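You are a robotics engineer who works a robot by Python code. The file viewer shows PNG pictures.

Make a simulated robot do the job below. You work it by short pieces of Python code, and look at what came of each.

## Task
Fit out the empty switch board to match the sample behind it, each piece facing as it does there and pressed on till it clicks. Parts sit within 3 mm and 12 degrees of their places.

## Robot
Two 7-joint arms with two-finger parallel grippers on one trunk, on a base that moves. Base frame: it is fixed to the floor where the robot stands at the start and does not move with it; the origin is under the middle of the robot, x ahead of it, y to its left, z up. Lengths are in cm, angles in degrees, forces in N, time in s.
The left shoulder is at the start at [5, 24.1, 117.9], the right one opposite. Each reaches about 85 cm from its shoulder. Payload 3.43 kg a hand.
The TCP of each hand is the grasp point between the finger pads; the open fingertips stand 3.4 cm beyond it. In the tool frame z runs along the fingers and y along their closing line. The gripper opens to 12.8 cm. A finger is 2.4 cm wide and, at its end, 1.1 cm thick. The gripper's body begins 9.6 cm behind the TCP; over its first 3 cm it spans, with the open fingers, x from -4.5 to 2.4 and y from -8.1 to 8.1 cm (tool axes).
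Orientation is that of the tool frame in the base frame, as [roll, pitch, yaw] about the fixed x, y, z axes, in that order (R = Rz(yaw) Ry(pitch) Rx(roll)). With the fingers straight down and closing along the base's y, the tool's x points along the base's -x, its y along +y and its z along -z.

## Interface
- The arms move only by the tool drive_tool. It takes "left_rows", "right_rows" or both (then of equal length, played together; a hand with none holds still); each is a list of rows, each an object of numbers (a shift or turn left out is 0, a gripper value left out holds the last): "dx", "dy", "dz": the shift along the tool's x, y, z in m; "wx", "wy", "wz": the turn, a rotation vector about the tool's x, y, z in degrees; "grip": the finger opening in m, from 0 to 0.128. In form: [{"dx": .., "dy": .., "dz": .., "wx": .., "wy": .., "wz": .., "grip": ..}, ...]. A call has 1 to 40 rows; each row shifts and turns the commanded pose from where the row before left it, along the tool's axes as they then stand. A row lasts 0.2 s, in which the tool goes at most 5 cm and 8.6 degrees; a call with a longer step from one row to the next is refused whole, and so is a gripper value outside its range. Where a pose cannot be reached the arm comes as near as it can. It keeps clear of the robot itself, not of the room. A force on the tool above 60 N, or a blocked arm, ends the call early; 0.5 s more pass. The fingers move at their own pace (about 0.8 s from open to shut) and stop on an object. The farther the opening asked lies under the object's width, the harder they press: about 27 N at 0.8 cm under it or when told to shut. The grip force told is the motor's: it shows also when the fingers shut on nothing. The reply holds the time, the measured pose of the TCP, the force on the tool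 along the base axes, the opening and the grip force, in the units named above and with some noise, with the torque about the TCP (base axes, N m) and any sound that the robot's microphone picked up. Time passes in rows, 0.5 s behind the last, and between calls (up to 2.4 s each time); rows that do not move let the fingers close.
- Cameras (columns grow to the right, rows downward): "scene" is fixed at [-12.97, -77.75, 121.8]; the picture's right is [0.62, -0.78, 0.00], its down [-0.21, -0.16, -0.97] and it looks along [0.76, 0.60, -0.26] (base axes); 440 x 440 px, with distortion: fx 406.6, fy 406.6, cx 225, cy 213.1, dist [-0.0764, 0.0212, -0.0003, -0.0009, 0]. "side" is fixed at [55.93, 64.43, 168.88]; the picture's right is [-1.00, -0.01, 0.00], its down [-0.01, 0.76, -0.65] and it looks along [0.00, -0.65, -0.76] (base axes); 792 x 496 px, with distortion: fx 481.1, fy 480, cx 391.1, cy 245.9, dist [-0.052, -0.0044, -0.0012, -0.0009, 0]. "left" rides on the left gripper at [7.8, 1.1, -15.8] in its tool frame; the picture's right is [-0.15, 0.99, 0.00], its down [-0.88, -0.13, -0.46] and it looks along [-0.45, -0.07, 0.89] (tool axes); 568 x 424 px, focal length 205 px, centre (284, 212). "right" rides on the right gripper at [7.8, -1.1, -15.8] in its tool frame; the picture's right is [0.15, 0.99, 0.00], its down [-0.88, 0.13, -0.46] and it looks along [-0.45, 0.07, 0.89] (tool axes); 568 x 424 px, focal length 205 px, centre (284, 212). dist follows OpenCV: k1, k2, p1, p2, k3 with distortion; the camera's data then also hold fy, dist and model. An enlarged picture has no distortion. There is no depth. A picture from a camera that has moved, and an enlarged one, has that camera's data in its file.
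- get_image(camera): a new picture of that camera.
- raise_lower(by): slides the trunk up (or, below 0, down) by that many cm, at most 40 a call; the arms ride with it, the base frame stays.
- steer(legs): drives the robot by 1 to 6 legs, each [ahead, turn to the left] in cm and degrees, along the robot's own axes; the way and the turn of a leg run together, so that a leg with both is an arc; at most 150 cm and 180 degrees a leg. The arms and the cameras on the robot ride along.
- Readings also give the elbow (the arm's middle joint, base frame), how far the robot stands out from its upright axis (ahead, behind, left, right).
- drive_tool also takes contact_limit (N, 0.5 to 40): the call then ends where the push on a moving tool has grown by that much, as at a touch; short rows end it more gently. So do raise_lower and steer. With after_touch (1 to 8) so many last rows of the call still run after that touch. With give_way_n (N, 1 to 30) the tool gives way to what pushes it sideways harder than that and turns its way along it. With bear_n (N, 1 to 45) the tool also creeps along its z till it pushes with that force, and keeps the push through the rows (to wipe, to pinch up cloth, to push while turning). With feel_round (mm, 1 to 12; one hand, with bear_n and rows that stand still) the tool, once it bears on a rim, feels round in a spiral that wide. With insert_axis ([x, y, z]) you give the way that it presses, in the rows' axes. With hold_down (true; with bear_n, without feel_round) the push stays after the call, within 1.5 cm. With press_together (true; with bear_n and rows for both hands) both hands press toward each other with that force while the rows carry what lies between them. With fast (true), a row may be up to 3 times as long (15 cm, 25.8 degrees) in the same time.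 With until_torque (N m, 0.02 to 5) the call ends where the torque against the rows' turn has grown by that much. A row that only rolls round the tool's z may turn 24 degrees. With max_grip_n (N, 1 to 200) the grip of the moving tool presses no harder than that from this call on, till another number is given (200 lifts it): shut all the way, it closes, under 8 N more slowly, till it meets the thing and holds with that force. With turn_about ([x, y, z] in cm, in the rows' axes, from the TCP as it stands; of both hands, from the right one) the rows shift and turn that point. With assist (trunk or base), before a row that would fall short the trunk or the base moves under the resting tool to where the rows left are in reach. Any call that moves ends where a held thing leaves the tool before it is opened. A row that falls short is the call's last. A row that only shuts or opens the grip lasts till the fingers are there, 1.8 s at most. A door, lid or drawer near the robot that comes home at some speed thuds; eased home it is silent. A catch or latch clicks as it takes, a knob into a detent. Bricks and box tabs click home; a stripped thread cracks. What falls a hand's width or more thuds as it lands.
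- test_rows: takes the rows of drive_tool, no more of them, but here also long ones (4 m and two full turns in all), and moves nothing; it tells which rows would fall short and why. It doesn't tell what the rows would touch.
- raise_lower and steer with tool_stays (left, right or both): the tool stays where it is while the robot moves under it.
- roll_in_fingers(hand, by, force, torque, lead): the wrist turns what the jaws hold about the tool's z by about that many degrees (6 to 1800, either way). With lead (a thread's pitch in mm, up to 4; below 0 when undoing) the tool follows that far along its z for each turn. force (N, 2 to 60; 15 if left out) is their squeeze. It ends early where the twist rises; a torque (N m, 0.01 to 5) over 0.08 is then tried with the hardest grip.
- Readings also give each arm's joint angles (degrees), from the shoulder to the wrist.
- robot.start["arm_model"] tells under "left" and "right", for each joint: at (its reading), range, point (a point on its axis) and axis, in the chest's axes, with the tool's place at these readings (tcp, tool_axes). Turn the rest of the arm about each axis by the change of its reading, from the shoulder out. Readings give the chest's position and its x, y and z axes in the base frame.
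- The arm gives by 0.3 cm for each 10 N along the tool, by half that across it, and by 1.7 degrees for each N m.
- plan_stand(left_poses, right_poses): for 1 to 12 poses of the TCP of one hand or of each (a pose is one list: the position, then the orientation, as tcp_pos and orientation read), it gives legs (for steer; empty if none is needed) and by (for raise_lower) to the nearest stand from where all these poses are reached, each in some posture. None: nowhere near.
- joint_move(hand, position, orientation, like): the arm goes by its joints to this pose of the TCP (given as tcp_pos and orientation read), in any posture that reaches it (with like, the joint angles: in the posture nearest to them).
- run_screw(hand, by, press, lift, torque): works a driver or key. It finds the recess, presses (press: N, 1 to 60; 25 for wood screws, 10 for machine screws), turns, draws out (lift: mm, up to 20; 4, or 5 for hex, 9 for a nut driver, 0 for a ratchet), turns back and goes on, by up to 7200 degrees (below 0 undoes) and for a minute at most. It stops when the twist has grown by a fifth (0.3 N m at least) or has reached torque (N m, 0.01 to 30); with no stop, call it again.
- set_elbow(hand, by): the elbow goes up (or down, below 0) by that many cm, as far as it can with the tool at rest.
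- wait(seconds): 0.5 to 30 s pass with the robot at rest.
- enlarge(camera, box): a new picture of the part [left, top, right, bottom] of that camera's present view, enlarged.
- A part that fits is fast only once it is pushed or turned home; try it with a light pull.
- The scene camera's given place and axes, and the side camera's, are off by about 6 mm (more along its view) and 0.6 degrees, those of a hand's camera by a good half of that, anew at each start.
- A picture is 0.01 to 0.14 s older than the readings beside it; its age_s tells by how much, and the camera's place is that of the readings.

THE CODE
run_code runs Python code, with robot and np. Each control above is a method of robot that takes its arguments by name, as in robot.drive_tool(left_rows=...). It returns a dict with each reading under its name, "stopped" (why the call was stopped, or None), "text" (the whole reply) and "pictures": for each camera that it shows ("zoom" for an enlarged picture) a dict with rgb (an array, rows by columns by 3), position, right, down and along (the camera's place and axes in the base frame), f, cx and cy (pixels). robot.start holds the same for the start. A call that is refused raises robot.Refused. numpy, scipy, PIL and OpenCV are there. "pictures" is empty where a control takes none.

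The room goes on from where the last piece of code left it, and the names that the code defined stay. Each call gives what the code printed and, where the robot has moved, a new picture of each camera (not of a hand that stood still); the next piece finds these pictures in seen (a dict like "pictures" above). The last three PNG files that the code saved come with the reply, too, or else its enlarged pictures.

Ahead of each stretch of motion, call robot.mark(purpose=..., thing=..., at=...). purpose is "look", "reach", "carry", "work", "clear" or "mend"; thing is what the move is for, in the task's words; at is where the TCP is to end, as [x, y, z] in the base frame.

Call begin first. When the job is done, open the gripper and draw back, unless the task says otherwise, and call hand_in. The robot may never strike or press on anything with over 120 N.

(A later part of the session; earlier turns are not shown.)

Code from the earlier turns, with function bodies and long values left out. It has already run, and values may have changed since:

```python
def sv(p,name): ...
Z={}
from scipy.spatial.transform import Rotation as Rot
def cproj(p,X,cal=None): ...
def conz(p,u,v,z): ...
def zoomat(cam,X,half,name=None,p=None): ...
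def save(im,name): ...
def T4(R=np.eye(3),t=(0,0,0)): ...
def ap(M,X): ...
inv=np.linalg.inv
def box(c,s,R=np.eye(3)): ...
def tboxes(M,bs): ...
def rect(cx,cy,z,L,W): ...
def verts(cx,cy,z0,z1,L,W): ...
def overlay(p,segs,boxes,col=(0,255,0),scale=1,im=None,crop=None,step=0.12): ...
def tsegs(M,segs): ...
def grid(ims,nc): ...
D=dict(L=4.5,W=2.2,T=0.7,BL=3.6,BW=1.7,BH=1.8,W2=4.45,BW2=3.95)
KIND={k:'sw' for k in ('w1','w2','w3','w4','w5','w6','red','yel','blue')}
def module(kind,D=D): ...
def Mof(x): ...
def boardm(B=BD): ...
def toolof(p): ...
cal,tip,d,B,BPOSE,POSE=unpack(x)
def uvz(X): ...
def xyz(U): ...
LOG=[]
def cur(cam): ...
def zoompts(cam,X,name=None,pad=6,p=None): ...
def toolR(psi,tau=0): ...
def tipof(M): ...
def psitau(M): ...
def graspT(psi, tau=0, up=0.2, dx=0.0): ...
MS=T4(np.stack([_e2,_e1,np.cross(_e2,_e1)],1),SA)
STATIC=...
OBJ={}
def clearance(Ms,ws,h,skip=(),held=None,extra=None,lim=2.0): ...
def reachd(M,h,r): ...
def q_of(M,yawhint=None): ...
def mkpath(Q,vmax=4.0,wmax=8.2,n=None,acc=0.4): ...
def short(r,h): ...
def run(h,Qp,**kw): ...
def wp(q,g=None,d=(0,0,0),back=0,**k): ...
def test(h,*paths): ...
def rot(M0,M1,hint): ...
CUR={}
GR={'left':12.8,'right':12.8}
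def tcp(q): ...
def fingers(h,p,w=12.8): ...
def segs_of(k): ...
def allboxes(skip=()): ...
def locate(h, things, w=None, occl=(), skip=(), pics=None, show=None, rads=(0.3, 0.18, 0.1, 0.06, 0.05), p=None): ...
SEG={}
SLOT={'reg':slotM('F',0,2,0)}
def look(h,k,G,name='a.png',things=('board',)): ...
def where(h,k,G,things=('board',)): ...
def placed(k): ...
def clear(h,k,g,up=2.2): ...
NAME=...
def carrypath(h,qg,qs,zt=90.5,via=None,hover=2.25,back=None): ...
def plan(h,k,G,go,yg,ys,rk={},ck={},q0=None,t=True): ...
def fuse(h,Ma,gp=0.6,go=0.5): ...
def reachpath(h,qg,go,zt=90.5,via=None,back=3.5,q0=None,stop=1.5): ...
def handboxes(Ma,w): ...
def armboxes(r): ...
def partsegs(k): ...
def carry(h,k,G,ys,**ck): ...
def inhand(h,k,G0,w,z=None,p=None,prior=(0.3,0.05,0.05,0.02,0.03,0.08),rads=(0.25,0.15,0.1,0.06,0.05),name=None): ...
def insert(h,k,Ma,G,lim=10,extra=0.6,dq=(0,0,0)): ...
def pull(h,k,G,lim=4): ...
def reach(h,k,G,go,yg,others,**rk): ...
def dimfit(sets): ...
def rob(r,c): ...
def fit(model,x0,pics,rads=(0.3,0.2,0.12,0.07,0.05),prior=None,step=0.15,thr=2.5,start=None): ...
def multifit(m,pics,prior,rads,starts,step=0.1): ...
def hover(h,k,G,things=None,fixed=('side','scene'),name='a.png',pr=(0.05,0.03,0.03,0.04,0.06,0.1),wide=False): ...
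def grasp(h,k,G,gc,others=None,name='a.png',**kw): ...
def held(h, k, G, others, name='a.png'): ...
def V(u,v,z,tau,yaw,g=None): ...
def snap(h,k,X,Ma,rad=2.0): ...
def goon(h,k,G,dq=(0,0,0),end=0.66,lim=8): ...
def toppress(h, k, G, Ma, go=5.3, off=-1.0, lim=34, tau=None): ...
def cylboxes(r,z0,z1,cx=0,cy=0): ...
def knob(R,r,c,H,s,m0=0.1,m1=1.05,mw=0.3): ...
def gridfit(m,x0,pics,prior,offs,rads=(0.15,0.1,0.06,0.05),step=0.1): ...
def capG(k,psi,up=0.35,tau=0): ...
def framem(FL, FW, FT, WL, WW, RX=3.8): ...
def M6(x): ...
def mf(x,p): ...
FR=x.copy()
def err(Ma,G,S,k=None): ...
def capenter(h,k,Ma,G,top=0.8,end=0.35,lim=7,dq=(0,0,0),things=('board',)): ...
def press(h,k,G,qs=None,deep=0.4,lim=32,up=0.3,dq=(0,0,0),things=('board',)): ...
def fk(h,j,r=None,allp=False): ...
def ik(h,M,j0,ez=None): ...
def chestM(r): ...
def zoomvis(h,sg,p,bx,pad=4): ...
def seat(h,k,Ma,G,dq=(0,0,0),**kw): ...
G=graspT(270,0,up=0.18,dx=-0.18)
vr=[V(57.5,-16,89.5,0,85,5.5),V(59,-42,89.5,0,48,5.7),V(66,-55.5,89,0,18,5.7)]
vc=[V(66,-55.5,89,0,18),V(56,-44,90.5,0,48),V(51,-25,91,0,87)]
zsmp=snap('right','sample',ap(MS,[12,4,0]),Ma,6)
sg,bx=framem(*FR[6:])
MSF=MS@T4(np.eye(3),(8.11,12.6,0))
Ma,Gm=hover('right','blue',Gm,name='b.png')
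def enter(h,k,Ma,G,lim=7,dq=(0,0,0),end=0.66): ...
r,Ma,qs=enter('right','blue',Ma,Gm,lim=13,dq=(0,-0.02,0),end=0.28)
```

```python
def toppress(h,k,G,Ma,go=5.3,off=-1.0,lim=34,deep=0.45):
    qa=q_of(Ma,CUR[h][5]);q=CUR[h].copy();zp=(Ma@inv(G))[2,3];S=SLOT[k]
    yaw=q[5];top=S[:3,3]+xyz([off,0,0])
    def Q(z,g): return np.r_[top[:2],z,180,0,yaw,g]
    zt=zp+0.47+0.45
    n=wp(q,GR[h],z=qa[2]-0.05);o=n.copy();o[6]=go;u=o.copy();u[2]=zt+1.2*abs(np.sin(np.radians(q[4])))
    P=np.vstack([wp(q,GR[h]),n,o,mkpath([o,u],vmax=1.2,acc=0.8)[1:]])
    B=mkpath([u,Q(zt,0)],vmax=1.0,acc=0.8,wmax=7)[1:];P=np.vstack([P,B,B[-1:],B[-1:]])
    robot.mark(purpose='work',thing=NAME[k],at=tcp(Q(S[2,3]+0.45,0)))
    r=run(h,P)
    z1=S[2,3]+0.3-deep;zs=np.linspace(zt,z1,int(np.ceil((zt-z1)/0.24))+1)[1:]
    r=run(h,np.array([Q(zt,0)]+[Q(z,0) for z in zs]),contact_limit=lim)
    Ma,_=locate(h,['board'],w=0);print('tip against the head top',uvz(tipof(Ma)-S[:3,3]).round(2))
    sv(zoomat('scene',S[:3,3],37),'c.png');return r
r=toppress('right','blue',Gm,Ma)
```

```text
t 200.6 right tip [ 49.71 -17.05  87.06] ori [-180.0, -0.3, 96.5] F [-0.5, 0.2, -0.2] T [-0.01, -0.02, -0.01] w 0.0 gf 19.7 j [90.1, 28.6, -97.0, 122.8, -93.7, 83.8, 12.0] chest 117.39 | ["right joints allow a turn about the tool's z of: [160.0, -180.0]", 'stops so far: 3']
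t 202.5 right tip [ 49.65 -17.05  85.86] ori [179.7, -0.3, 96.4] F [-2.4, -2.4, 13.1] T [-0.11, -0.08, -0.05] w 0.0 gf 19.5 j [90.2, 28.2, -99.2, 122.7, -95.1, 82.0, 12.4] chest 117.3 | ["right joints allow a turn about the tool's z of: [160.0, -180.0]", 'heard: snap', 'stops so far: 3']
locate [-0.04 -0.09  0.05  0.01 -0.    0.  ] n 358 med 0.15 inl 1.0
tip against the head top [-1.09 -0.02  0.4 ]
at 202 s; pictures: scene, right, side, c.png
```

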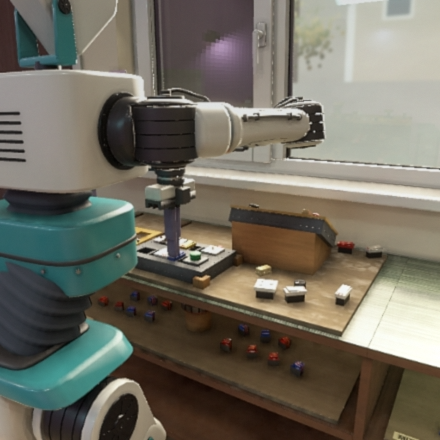

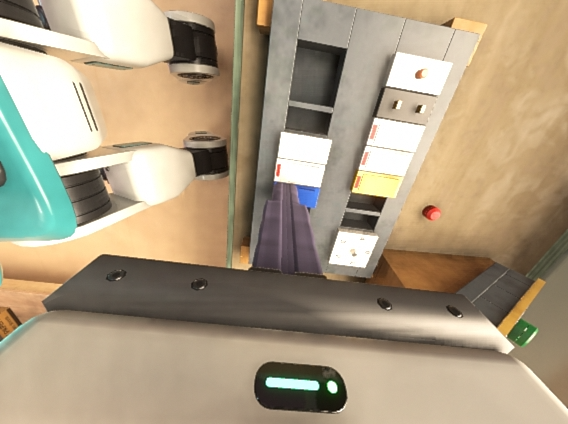

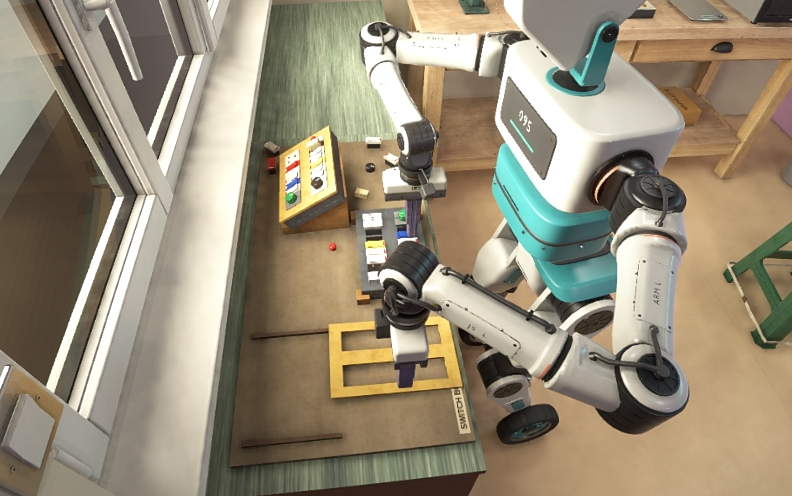

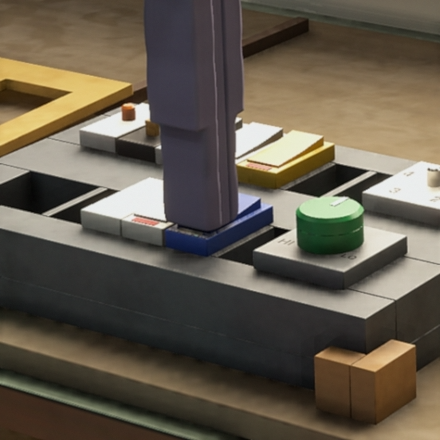

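```python
placed('blue')
sgF,bxF=framem(*FR[6:]);sgT=rect(0,0,0,FR[7],FR[6])+rect(3.8,0,0,FR[10],FR[9])+rect(-3.8,0,0,FR[10],FR[9])+rect(0,0,-FR[8],FR[7],FR[6])
def ms(x,p):
    M=MSF@T4(Rot.from_rotvec(np.radians(x[3:])).as_matrix(),x[:3]);return tsegs(M,sgT),tboxes(M,bxF+[box((s*3.8,0,-0.2),(4.5,20.2,0.7)) for s in(1,-1)]+[box((0,0,-2.4),(15.6,24.6,3.6))])
pp=[zsmp,Z['s_top'],Z['s_bot'],Z['sc_r']]
x,info=fit(ms,np.zeros(6),pp,rads=(0.4,0.25,0.15,0.08,0.06),prior=[.5,.5,.5,1,1,1],step=0.3);print(x.round(2),info)
MSF=MSF@T4(Rot.from_rotvec(np.radians(x[3:])).as_matrix(),x[:3]);MSo=MS;MS=MSF@T4(np.eye(3),(-8.11,-12.6,0))
print(uvz(ap(MSF,[[a*8.11,b*12.6,0] for a in(1,-1) for b in(1,-1)])).round(2))
STATIC['sample']=tboxes(MS@inv(MSo),STATIC['sample'][:5])+STATIC['sample'][5:]
save(grid([overlay(p,*ms(np.zeros(6),p))[:424,:560] for p in pp[:2]],2),'a.png')
print('wedge corner',uvz(conz(zsmp,457/1.5,246/1.5,81.9)),uvz(conz(zsmp,457/1.5,246/1.5,83)))
for tau in(-8,-10,-12):
    G=graspT(270,tau,up=0.22,dx=0.45);M=OBJ['red'][0]@G;print(tau,clearance([M],5.5,'right',skip=('mat','red'),lim=3),reachd(M,'right',LOG[-1]))
```

```text
[ 0.12 -0.12  0.25  0.44 -0.6  -0.54] {'n': 1206, 'tot': 1215, 'med': 0.2, 'inl': 0.96, 'good': 1162}
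[[ 80.31 -22.39  87.4 ]
 [ 81.42 -47.57  87.35]
 [ 66.27 -23.03  95.5 ]
 [ 67.38 -48.2   95.45]]
wedge corner [ 81.42335403 -46.32988448  81.9       ] [ 81.48074381 -46.80063563  83.        ]
-8 {'sill': (1.07, 0), 'sample': (1.27, 0), 'w3': (1.27, 0)} 58.55583403810835
-10 {'sill': (1.53, 0), 'sample': (1.13, 0), 'w3': (1.27, 0)} 57.678679055056804
-12 {'sill': (1.99, 0), 'sample': (0.98, 0), 'w3': (1.27, 0)} 56.81314390224197
at 202 s; pictures: a.png
```

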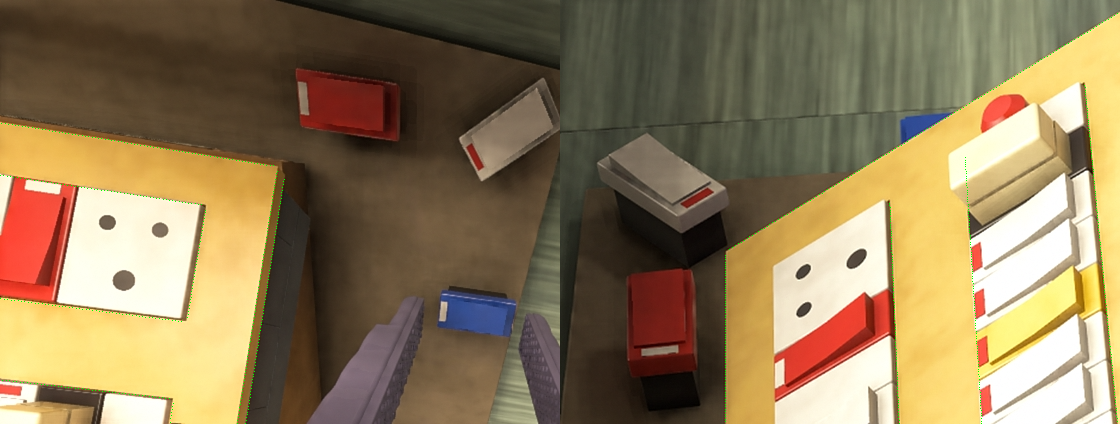

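```python
G=graspT(270,-10,up=0.22,dx=0.5)
qg=q_of(OBJ['red'][0]@G,10)
vr=[V(51,-24,90.5,0,88,2.5),V(57,-44,90.5,-3,56,5.5),V(67,-56.5,90.5,-7,28,5.5),V(79,-55,90.5,-10,12,5.5),wp(qg,5.5,d=(-0.6,-0.7,5.6))]
vc=[wp(qg,d=(-0.7,-0.9,5.6)),V(79,-55.5,90.5,-10,12),V(67,-56.5,90.5,-10,28),V(55,-43,91,-10,56),V(51,-20,91.3,-10,88)]
def reachpath(h,qg,go,zt=90.5,via=None,back=3.5,q0=None,stop=1.5,vert=False):
    q=CUR[h] if q0 is None else q0;g0=GR[h]
    B=(lambda b:wp(qg,go,d=(0,0,b))) if vert else (lambda b:wp(qg,go,back=b));a=B(back)
    if via is None:
        via=[]
        for t in(0.2,0.8):
            m=np.r_[q+(a[:6]-q)*t,g0+(go-g0)*min(1,t*1.3)];m[2]=max(zt,m[2]);m[3:6]=q[3:6]+(a[3:6]-q[3:6])*(0.15 if t<.5 else .88);via.append(m)
    return mkpath([wp(q,g0)]+via+[a,B(stop)])
P1=plan('right','red',G,5.5,10,96,q0=wp(CUR['right'],d=(0,0,2.8)),rk=dict(via=vr,vert=True,back=3.2),ck=dict(via=vc,hover=2.9))
```

```text
yaws 96 10 96
20 rows; clearance {'sample': (1.55, 20.0), 'sill': (1.48, 20.0), 'red': (1.06, 20.0), 'w3': (1.6, 20.0)} reach 57.6
23 rows; clearance {'sill': (1.48, 0.0), 'sample': (1.19, 0.0), 'w3': (1.92, 0.5), 'blank': (0.47, 23.0), 'board': (1.09, 23.0)} reach 57.7
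seated {'board': (0.22, 0), 'w4': (1.45, 0), 'blank': (0.66, 0), 'w5': (1.51, 0), 'fh': (1.45, 0)}
TEST: every row is in reach
at 202 s; pictures: scene, side
```

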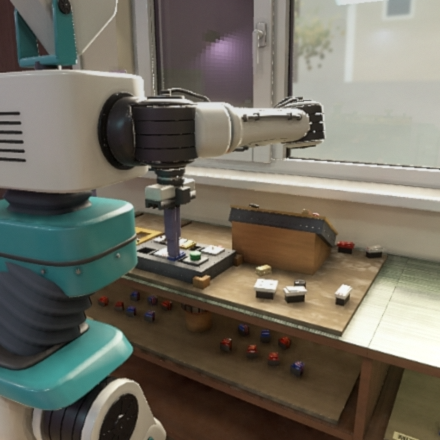

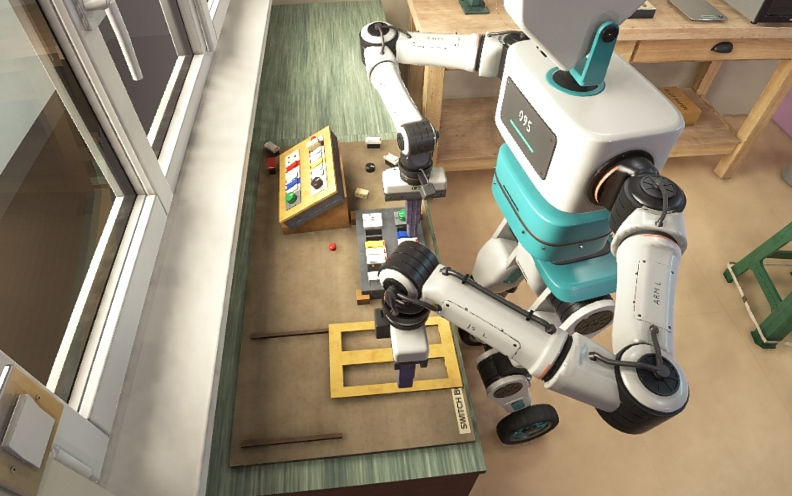

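```python
def lift(h,k,up=2.8):
    placed(k);q=CUR[h].copy();P=mkpath([wp(q,GR[h]),wp(q,GR[h],d=(0,0,up))],vmax=2,acc=0.6)
    robot.mark(purpose='clear',thing=NAME[k],at=tcp(P[-1]));return run(h,P)
r=lift('right','blue')
Ma,pics=reach('right','red',G,5.5,10,['w3'],via=vr,vert=True,back=3.2)
```

```text
t 203.6 right tip [ 49.77 -17.1   88.29] ori [-180.0, -0.2, 96.4] F [-0.1, -0.3, -0.1] T [0.0, -0.02, -0.04] w 0.0 gf 19.5 j [92.4, 28.6, -96.7, 123.1, -91.3, 84.0, 12.1] chest 117.28 | ["right joints allow a turn about the tool's z of: [160.0, -180.0]", 'stops so far: 3']
20 rows; clearance {'sample': (1.55, 20.0), 'sill': (1.48, 20.0), 'red': (1.06, 20.0), 'w3': (1.6, 20.0)} reach 57.4
t 208.1 right tip [ 84.86 -48.89  84.77] ori [-179.9, -9.9, 9.7] F [-0.6, 1.3, 1.0] T [0.0, -0.01, 0.02] w 5.46 gf 0.0 j [86.5, 43.0, -97.4, 48.2, -86.8, 71.1, 9.5] chest 117.69 | ["right joints allow a turn about the tool's z of: [160.0, -180.0]", 'stops so far: 3']
locate [ 0.04  0.01 -0.01  0.   -0.    0.  ] n 18 med 0.46 inl 1.0
actual-believed uvz [-0.15  0.22 -0.16] rpy [ 0.08 -0.11 -0.03]
at 208 s; pictures: scene, right, side, a.png
```

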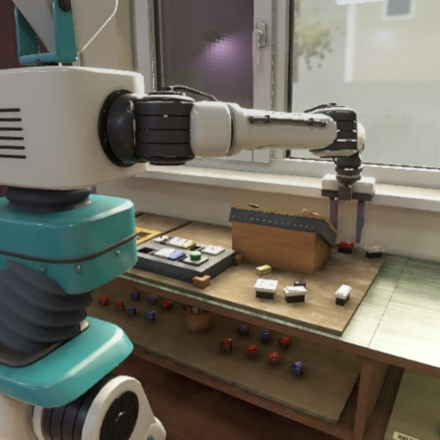

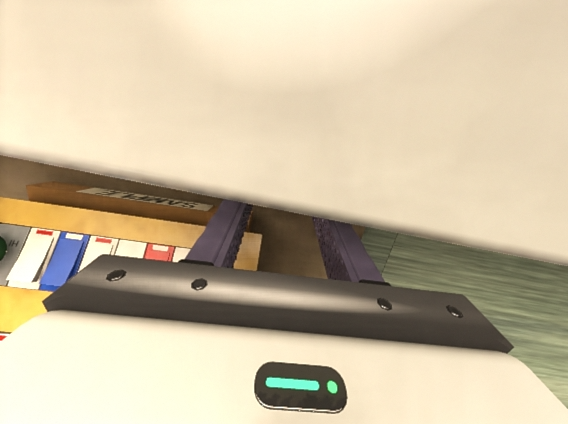

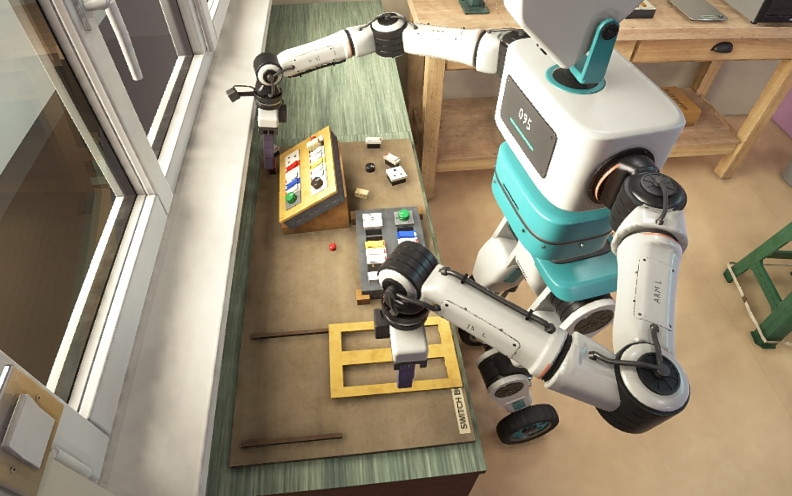

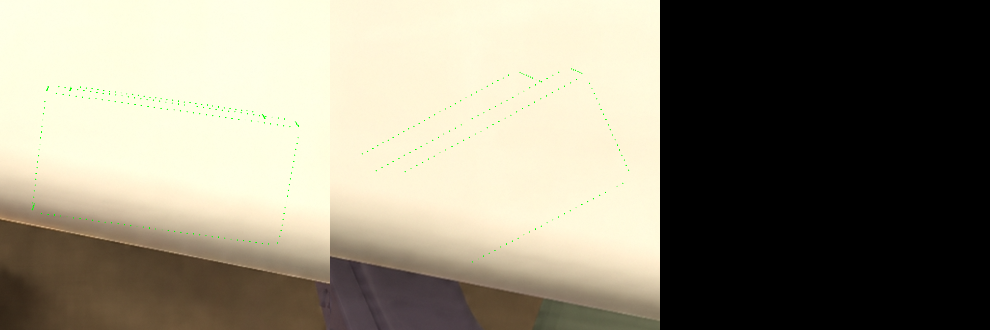

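```python
SEG['sample']=sgT[:12];OBJS={'sample':MSF}
_segs_of=segs_of
def segs_of(k):
    if k=='sample': return tsegs(MSF,SEG['sample'])
    if k=='board': return tsegs(Mof(BPOSE),boardm()[0])
    return tsegs(OBJ[k][0],SEG[k] if k in SEG else module(KIND[k])[0])
def allboxes(skip=()):
    b=tboxes(Mof(BPOSE),boardm()[1])+tboxes(MSF,bxF+[box((s*3.8,0,-0.2),(4.5,20.2,0.7)) for s in(1,-1)]+[box((0,0,-2.4),(15.6,24.6,3.6))])+STATIC['sample'][2:]+STATIC['sill']
    for k,(M,bx) in OBJ.items():
        if k not in skip:b=b+tboxes(M,bx)
    return b
Ma,pics=locate('right',['sample'],show='a.png');print(uvz(tipof(Ma)).round(2),uvz(CUR['right'][:3]).round(2),uvz(qg[:3]).round(2))
w=LOG[-1]['right_grip_width']
fs=[]
for s in(1,-1): fs+=rect(0,s*(w/2+0.07+0.5),3.4,2.36,1.0)+verts(0,s*(w/2+0.57),3.4,0,2.36,1.0)
ims=[]
for cm in('scene','side'):
    z=zoomat(cm,qg[:3]+[0,0,1],37 if cm=='scene' else 41);im=overlay(z,tsegs(Ma,fs),[],scale=3,col=(255,0,255));im=overlay(z,segs_of('red'),allboxes(),scale=3,im=im)
    c=(cproj(z,qg[:3]+[0,0,1])*3).astype(int);ims.append(im[c[1]-300:c[1]+300,c[0]-300:c[0]+300])
save(np.hstack(ims),'b.png')
```

```text
locate [ 0.17 -0.02  0.11  0.01  0.01  0.01] n 191 med 0.11 inl 1.0
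[ 84.78 -48.95  84.88] [ 84.67 -48.93  84.77] [ 84.81 -49.12  83.41]
at 208 s; pictures: a.png, b.png
```

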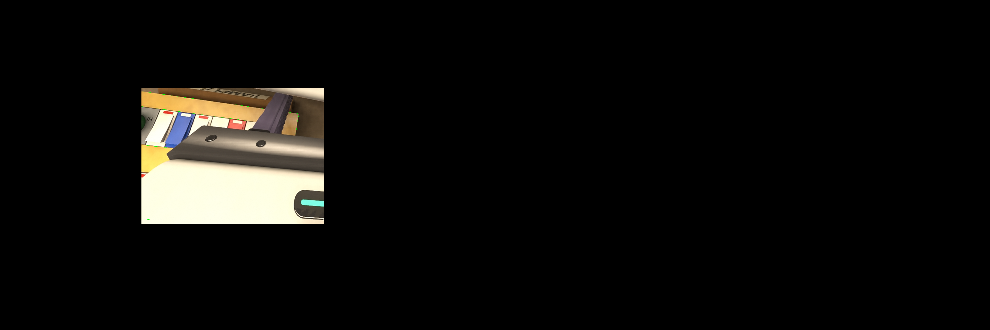

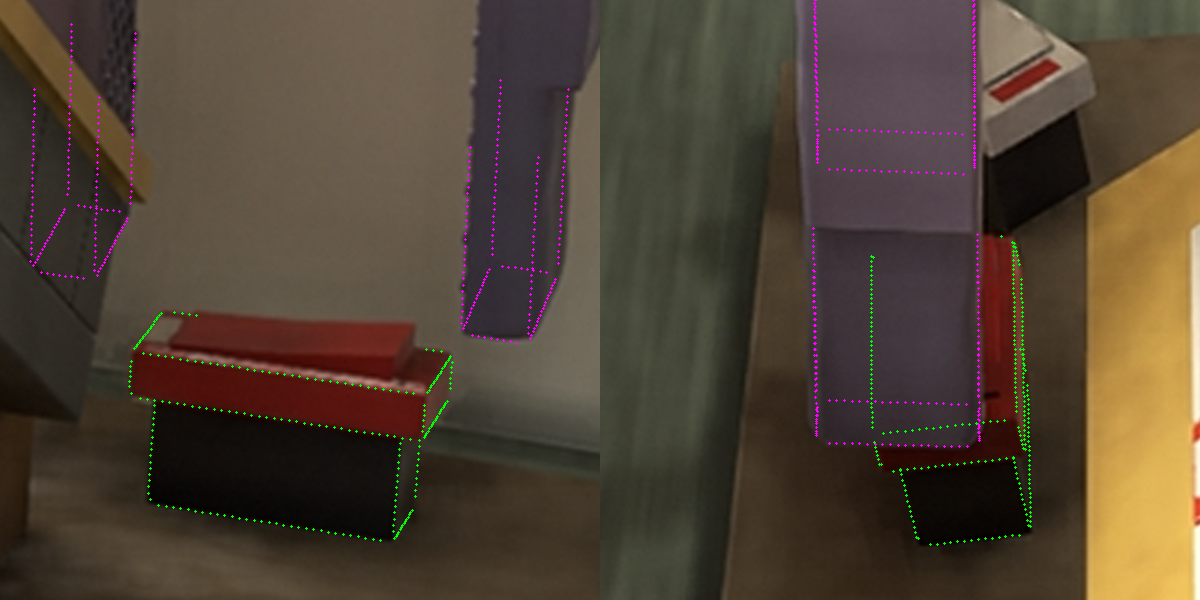

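```python
CUR['right'][:3]=tipof(Ma)+xyz([0.03,0,0])
def blindgrasp(h,k,G,gc,others):
    qg=q_of(OBJ[k][0]@G,CUR[h][5]);g=GR[h]
    P=mkpath([wp(CUR[h],g),wp(qg,g)],vmax=1.0);P=np.vstack([P,P[-1:],wp(qg,gc)])
    r=run(h,P);Ma,_=locate(h,others,w=r[h+'_grip_width']);fuse(h,Ma,0.5,0.3)
    Ga=inv(OBJ[k][0])@Ma;ps,ta=psitau(Ga);ps0,ta0=psitau(G)
    P0=inv(T4(toolR(ps0,ta),Ga[:3,3]));P0[1,3]=-0.03;print('against plan',(P0[:3,3]-inv(G)[:3,3]).round(2),ta);return inv(P0)
Gm=blindgrasp('right','red',G,3.4,['sample'])
assert abs(LOG[-1]['right_grip_width']-4.4)<0.12
r=carry('right','red',Gm,96,via=vc,hover=2.9)
Ma,Gm=hover('right','red',Gm,name='b.png',wide=True,pr=(0.1,0.03,0.05,0.04,0.1,0.1));fuse('right',Ma,0,0)
print('part in the tool frame',inv(Gm)[:3,3].round(2),'tip corners in the part frame',ap(Gm,[[1.2,0,3.4],[-1.2,0,3.4]]).round(2))
```

```text
t 209.9 right tip [ 84.61 -49.32  83.37] ori [-179.9, -10.0, 9.9] F [-0.4, -0.3, 0.5] T [0.04, -0.01, -0.02] w 4.39 gf 27.2 j [84.8, 43.0, -97.4, 47.5, -86.8, 69.5, 9.0] chest 117.69 | ["right joints allow a turn about the tool's z of: [160.0, -180.0]", 'stops so far: 3']
locate [ 0.14  0.01 -0.01  0.01  0.    0.01] n 171 med 0.13 inl 1.0
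actual-believed uvz [-0.15 -0.08 -0.05] rpy [ 0.21 -0.   -0.07]
against plan [ 0.16 -0.03 -0.02] -10.003450709960287
23 rows; clearance {'sill': (1.56, 1.0), 'sample': (1.11, 0.0), 'w3': (1.78, 0.0), 'blank': (0.47, 23.0), 'board': (1.09, 23.0)} reach 57.6
t 215.0 right tip [50.76 -9.99 87.97] ori [179.8, -9.9, 96.2] F [0.2, -0.2, -0.2] T [0.01, 0.0, 0.0] w 4.39 gf 26.9 j [90.8, 23.9, -96.7, 117.6, -94.6, 74.2, 11.8] chest 117.68 | ["right joints allow a turn about the tool's z of: [160.0, -180.0]", 'stops so far: 3']
locate [ 0.02 -0.03  0.02  0.   -0.   -0.01] n 198 med 0.16 inl 1.0
all cams [-0.02 -0.01  0.01 -0.01  0.12 -0.06] {'n': 385, 'tot': 396, 'med': 0.26, 'inl': 0.97, 'good': 373}
part against slot: body bottom [0.01 0.06 1.14] rpy [-0.16  0.15  0.17]
actual-believed uvz [-0.   -0.05  0.06] rpy [-0.13 -0.04  0.13]
part in the tool frame [-0.29 -0.04  2.99] tip corners in the part frame [[-0.04 -1.54 -0.15]
 [-0.04  0.83 -0.56]]
at 215 s; pictures: scene, right, side, b.png
```

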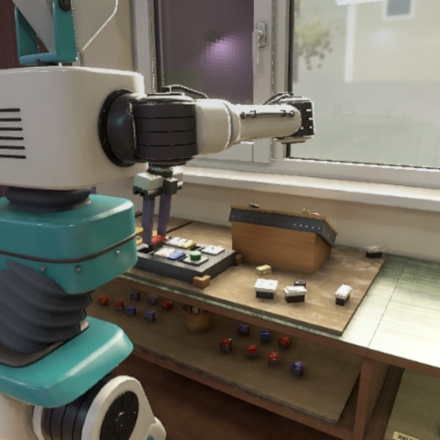

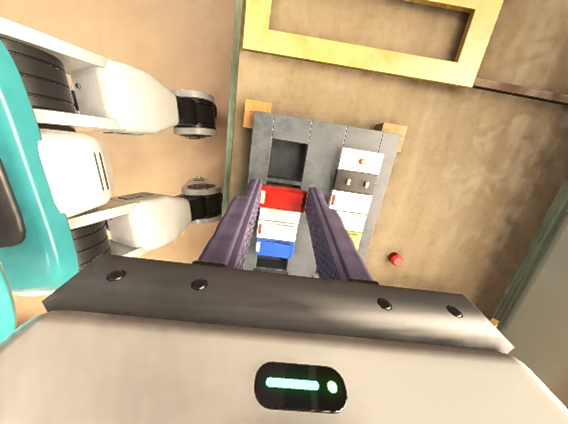

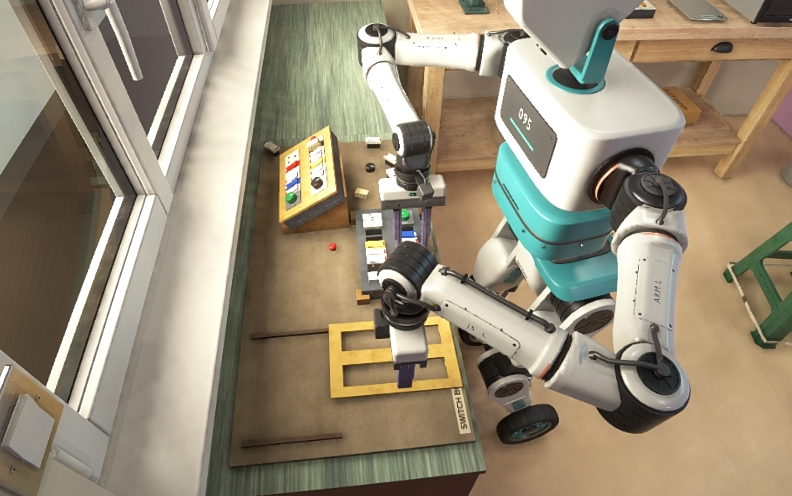

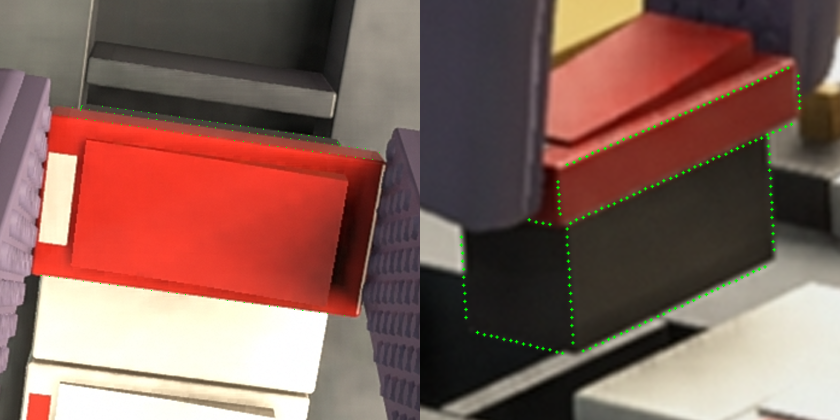

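```python
r,Ma=seat('right','red',Ma,Gm,dq=(0,-0.01,0))
```

```text
t 217.1 right tip [50.68 -9.89 85.78] ori [-179.8, -9.9, 96.3] F [-1.0, 0.6, 3.4] T [0.03, 0.03, 0.0] w 4.39 gf 27.5 j [88.4, 23.4, -98.6, 116.5, -97.3, 72.7, 11.7] chest 117.68 | ["right joints allow a turn about the tool's z of: [160.0, -180.0]", 'stops so far: 3']
locate [-0.04  0.1   0.1   0.01 -0.    0.  ] n 191 med 0.2 inl 1.0
part against slot: body bottom [ 0.05  0.   -1.09] rpy [ 0.14 -0.14  0.13]
t 219.8 right tip [ 50.82 -10.09  85.14] ori [-179.7, -9.6, 96.2] F [0.6, 0.9, -5.5] T [-0.02, 0.05, 0.01] w 4.39 gf 27.1 j [87.7, 23.4, -99.1, 116.2, -98.0, 72.4, 11.5] chest 117.68 | ["right joints allow a turn about the tool's z of: [160.0, -180.0]", 'heard: snap', 'stops so far: 3']
locate [-0.03  0.17  0.02  0.    0.   -0.  ] n 191 med 0.17 inl 1.0
part against slot: body bottom [-0.    0.01 -1.77] rpy [ 0.21 -0.32  0.11]
at 220 s; pictures: scene, right, side, c.png
```

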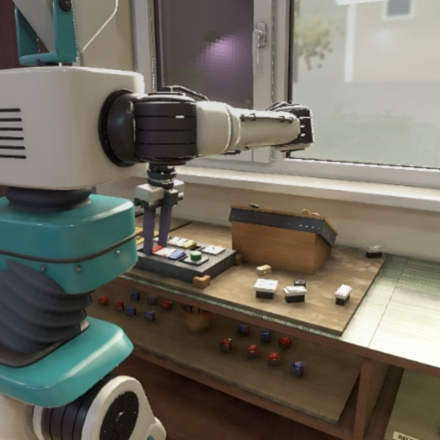

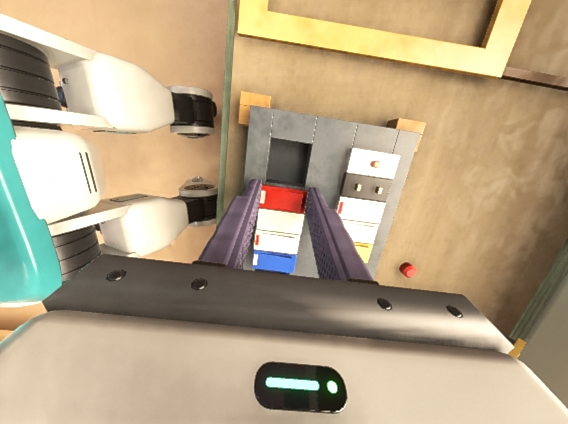

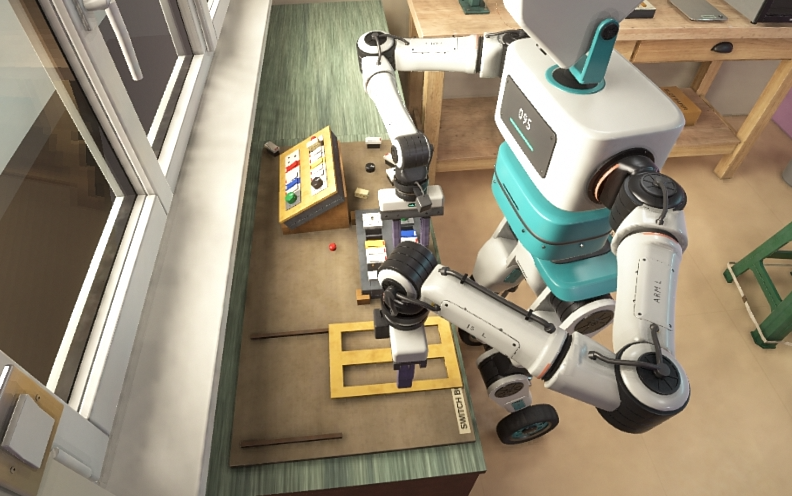

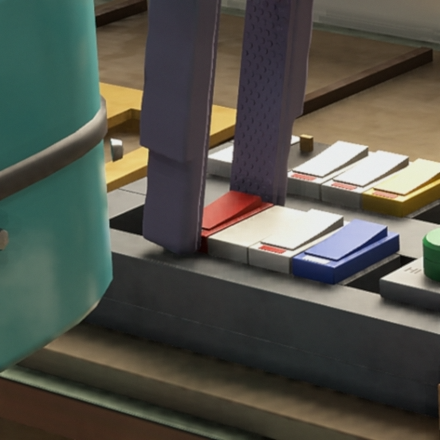

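```python
placed('red')
for tau in(-30,-32,-34,-36):
    G=graspT(270,tau,up=0.15,dx=0.7);M=OBJ['w3'][0]@G;print(tau,clearance([M],5.5,'right',skip=('mat','w3'),lim=3),reachd(M,'right',LOG[-1]))
G=graspT(270,-33,up=0.15,dx=0.7)
qg=q_of(OBJ['w3'][0]@G,48)
vr=[V(52,-20,90.5,-12,92,5.5),V(58,-43,90,-21,74,5.5),V(68,-57,89,-29,57,5.5),wp(qg,5.5,back=6,d=(-2.5,0,0))]
vc=[wp(qg,back=4,d=(-3.5,0,1)),V(68,-57,89,-33,54),V(59,-43,90.8,-33,70),V(58.3,-24,91.3,-33,90)]
P1=plan('right','w3',G,5.5,48,96,q0=wp(CUR['right'],back=2.2),rk=dict(via=vr,back=3.2),ck=dict(via=vc,hover=2.9,back=2.2))
```

```text
-30 {'sill': (0.64, 0)} 58.85698583961249
-32 {'sill': (0.96, 0)} 58.67715154485548
-34 {'sill': (1.28, 0)} 58.522321274499255
-36 {'sill': (1.59, 0)} 58.39285301893971
yaws 96 48 96
21 rows; clearance {'red': (1.46, 0.0), 'blank': (1.9, 0.0), 'sample': (1.61, 11.5), 'sill': (1.73, 21.0), 'w3': (0.84, 21.0)} reach 58.1
19 rows; clearance {'sill': (1.12, 0.0), 'sample': (1.82, 9.0), 'yel': (0.47, 19.0), 'board': (1.09, 19.0)} reach 58.6
seated {'sample': (1.2, 0), 'board': (0.15, 0), 'yel': (0.6, 0), 'w5': (1.92, 0), 'w6': (1.48, 0), 'blue': (1.45, 0)}
TEST: every row is in reach
at 220 s; pictures: scene, side
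```

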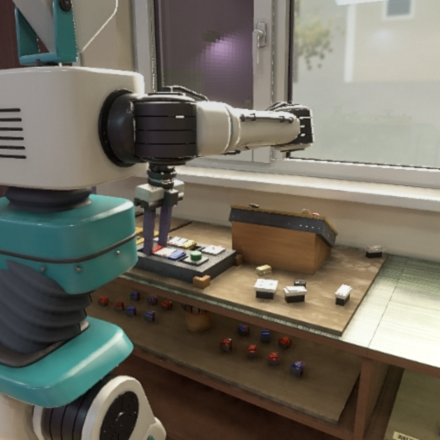

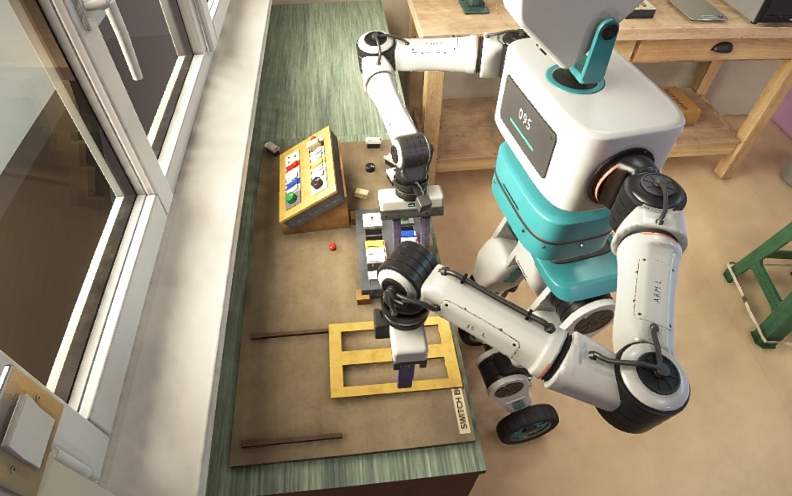

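```python
r=clear('right','red',5.4)
Ma,pics=reach('right','w3',G,5.5,48,['sample'],via=vr,back=3.2)
p=cur('right');C=Ma@inv(toolof(p));p['dn']=np.r_[ap(C,p['position'])-p['position'],Rot.from_matrix(C[:3,:3]).as_rotvec(degrees=True)]
sg=[(xyz([86.8,-70,z]),xyz([86.8,-40,z])) for z in(95.0,98.2)]
save(overlay(p,sg,[],scale=1.6),'c.png')
```

```text
t 222.2 right tip [ 50.75 -10.4   87.69] ori [-179.8, -9.6, 96.2] F [0.3, 0.4, 0.0] T [-0.02, 0.02, 0.01] w 5.41 gf 0.1 j [89.9, 24.6, -96.8, 117.8, -94.9, 74.4, 11.4] chest 117.68 | ["right joints allow a turn about the tool's z of: [160.0, -180.0]", 'stops so far: 3']
21 rows; clearance {'red': (1.73, 0.0), 'blank': (1.95, 0.0), 'sample': (1.61, 11.5), 'sill': (1.73, 21.0), 'w3': (0.84, 21.0)} reach 58.1
t 226.8 right tip [ 84.65 -56.75  84.98] ori [-179.8, -33.0, 47.7] F [0.7, -0.9, 0.3] T [-0.01, 0.01, -0.02] w 5.49 gf 0.1 j [78.5, 59.0, -93.3, 43.6, -55.1, 57.7, -61.4] chest 117.95 | ["right joints allow a turn about the tool's z of: [240.0, -110.0]", 'stops so far: 3']
locate [ 0.02  0.06 -0.01  0.03 -0.02  0.05] n 366 med 0.17 inl 1.0
actual-believed uvz [-0.03 -0.02 -0.14] rpy [ 0.06  0.08 -0.16]
at 227 s; pictures: scene, right, side, a.png, c.png
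```

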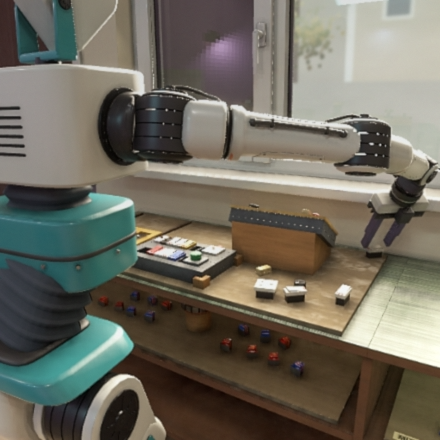

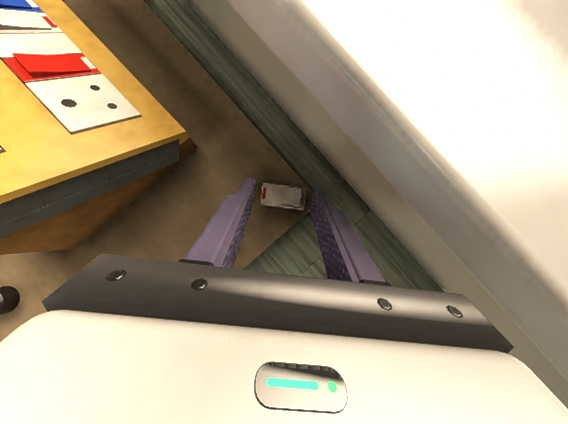

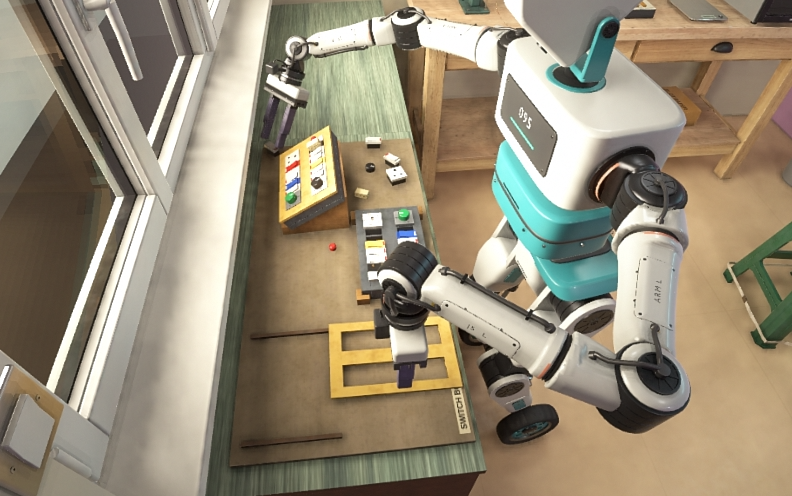

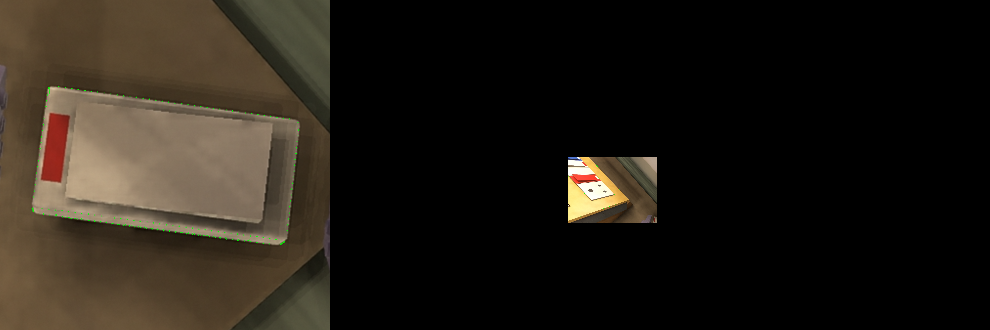

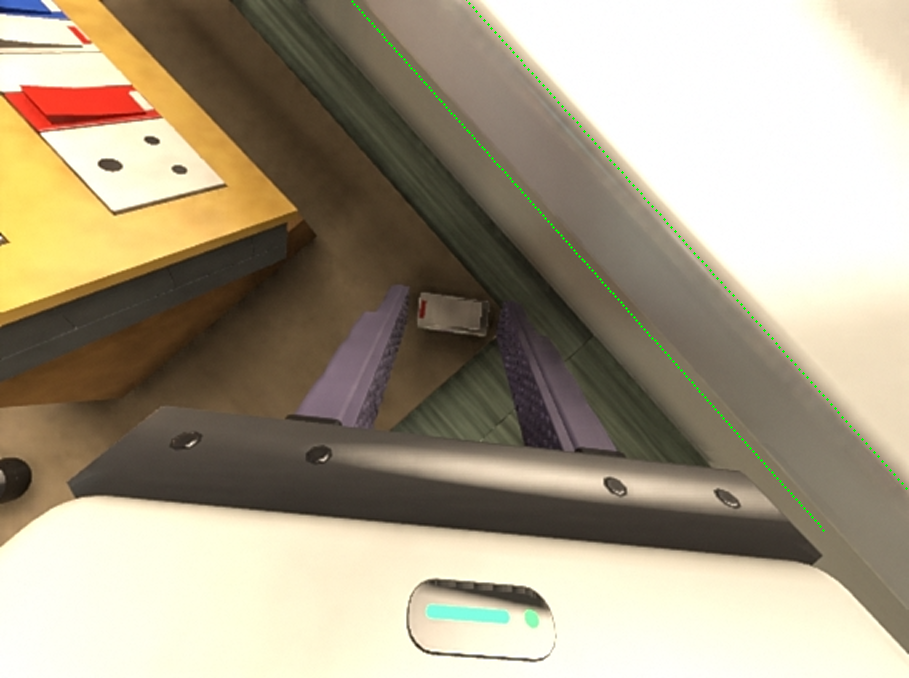

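```python
Gm=grasp('right','w3',G,3.4,others=['sample'])
print('tip corners in the part frame',ap(Gm,[[1.2,0,3.4],[-1.2,0,3.4]]).round(2))
sv(zoomat('scene',OBJ['w3'][0][:3,3],37),'b.png')
```

```text
t 228.5 right tip [ 85.32 -56.09  83.88] ori [-179.9, -33.0, 47.7] F [0.1, 0.2, 0.1] T [0.02, 0.02, -0.03] w 4.37 gf 26.5 j [77.2, 56.5, -92.8, 40.7, -54.4, 57.2, -62.4] chest 117.95 | ["right joints allow a turn about the tool's z of: [250.0, -110.0]", 'stops so far: 3']
locate [ 0.06  0.03  0.1   0.01 -0.    0.02] n 228 med 0.17 inl 1.0
actual-believed uvz [0.03 0.06 0.08] rpy [ 0.06  0.11 -0.19]
held [-0.01 -0.03 -0.    0.01 -0.   -0.18] {'n': 139, 'tot': 140, 'med': 0.32, 'inl': 0.87, 'good': 121} against plan [-0.11 -0.03  0.03] tau -32.89
tip corners in the part frame [[-0.03 -1.78  0.8 ]
 [-0.02  0.24 -0.51]]
at 229 s; pictures: scene, right, side, a.png, b.png
```

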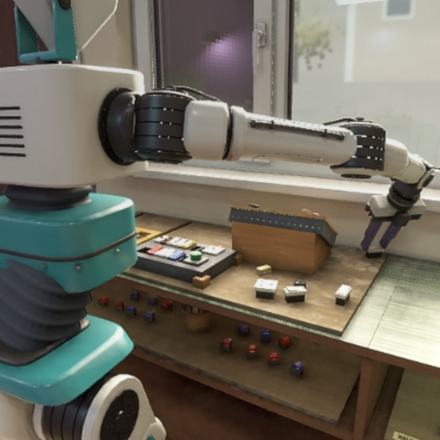

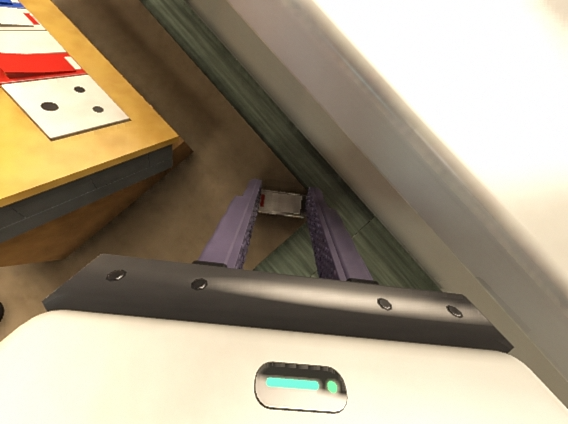

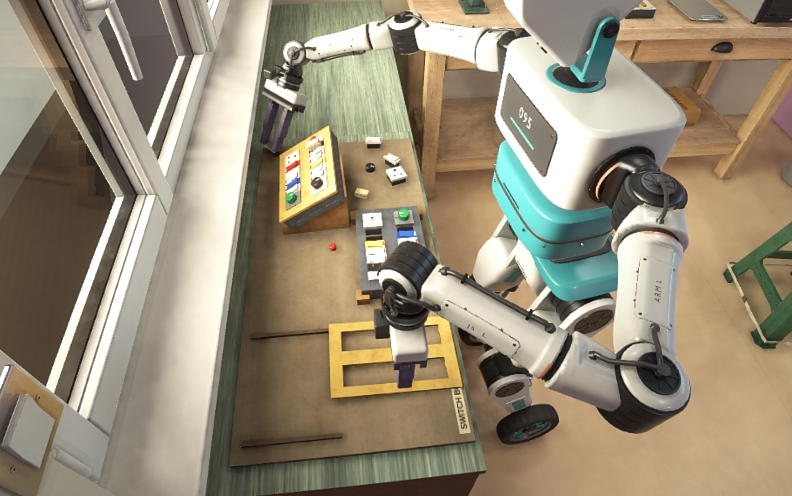

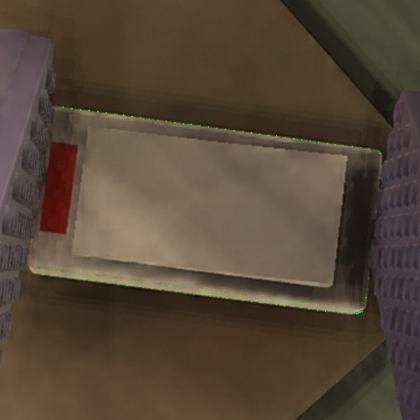

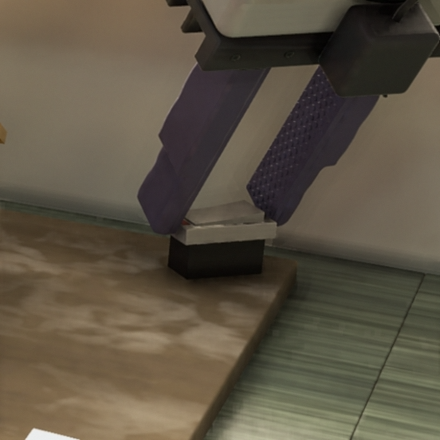

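```python
r=carry('right','w3',Gm,96,via=vc,hover=2.9,back=2.2)
Ma,Gm=hover('right','w3',Gm,name='b.png',pr=(0.08,0.03,0.05,0.04,0.3,0.1));fuse('right',Ma,0,0)
```

```text
19 rows; clearance {'sill': (1.1, 0.0), 'sample': (1.76, 9.0), 'yel': (0.47, 19.0), 'board': (1.09, 19.0)} reach 58.6
t 232.7 right tip [ 58.38 -16.28  88.56] ori [179.9, -33.0, 96.2] F [0.7, 0.6, 0.0] T [0.0, 0.0, 0.03] w 4.37 gf 26.6 j [84.8, 54.0, -96.8, 117.4, -85.3, 50.7, -23.3] chest 117.78 | ["right joints allow a turn about the tool's z of: [220.0, -150.0]", 'stops so far: 3']
locate [ 0.03  0.03  0.12 -0.    0.   -0.03] n 273 med 0.14 inl 1.0
all cams [-0.01  0.05  0.02 -0.   -0.12 -0.06] {'n': 543, 'tot': 578, 'med': 0.35, 'inl': 0.92, 'good': 499}
part against slot: body bottom [0.05 0.06 1.15] rpy [-0.04  0.09  0.1 ]
actual-believed uvz [-0.1  -0.07  0.08] rpy [-0.06 -0.16  0.09]
at 233 s; pictures: scene, right, side, b.png
```

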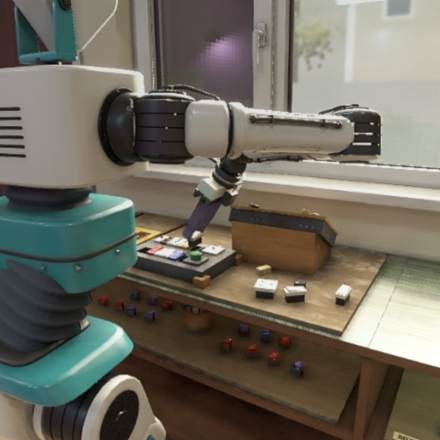

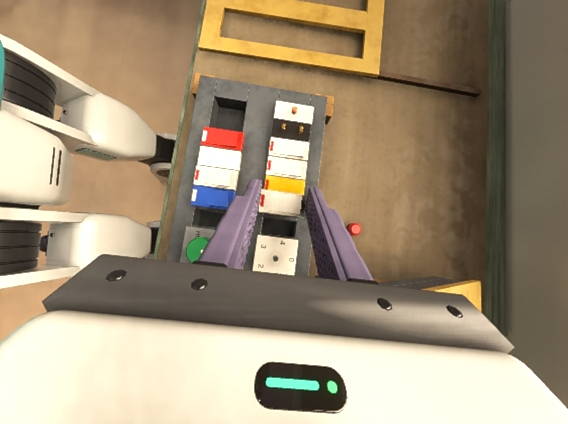

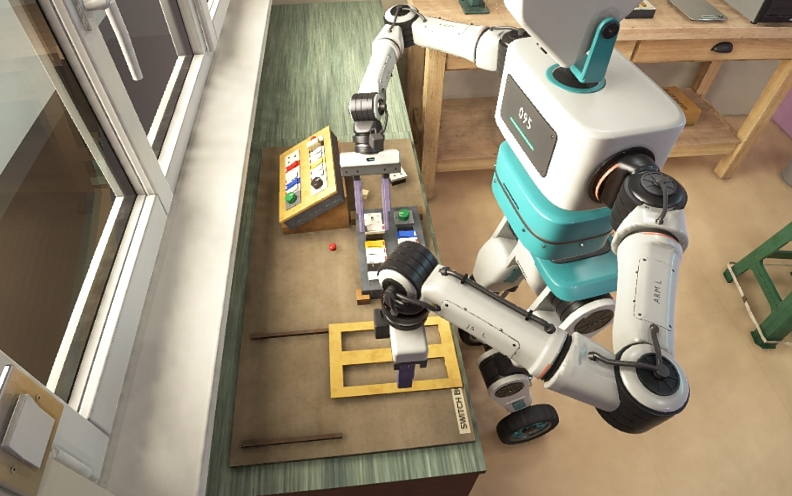

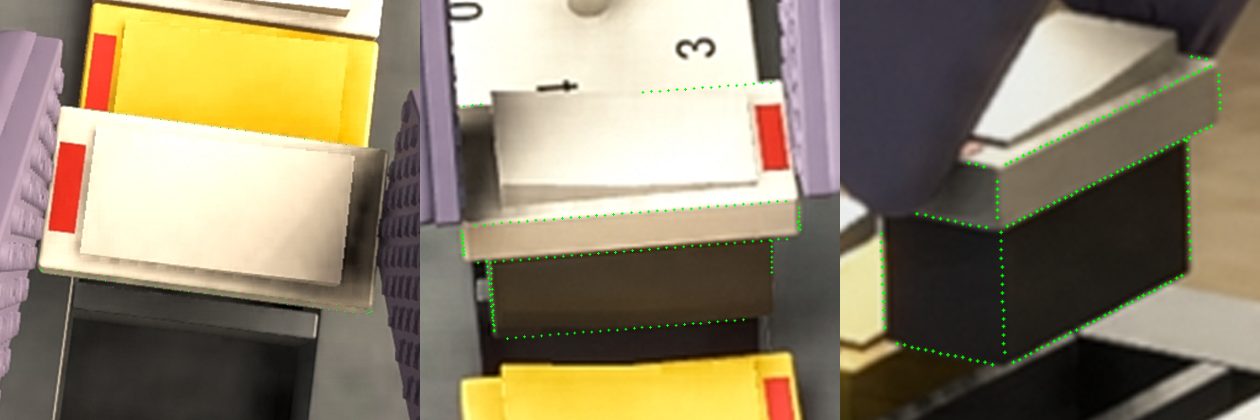

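```python
p=cur('right');C=Ma@inv(toolof(p));sg,bx=module('sw');z=zoompts('right',tsegs(toolof(p)@inv(Gm),sg),p=p,pad=6)
z['dn']=np.r_[ap(C,z['position'])-z['position'],Rot.from_matrix(C[:3,:3]).as_rotvec(degrees=True)]
Mp=Ma@inv(Gm)
m=lambda y,_:(tsegs(Mp@T4(np.eye(3),y),sg[:4]),[])
x,info=fit(m,np.zeros(3),[z],rads=(0.08,0.05,0.04),prior=(0.2,0.2,0.02),step=0.08);print(x.round(3),info)
im=overlay(z,*m(np.zeros(3),0),scale=2,step=0.2);im=overlay(z,segs_of('yel')[:4],[],scale=2,im=im,col=(255,0,255),step=0.2);save(im,'a.png')
```

```text
[ 0.013 -0.007 -0.008] {'n': 165, 'tot': 166, 'med': 0.14, 'inl': 0.86, 'good': 142}
at 233 s; pictures: a.png
```

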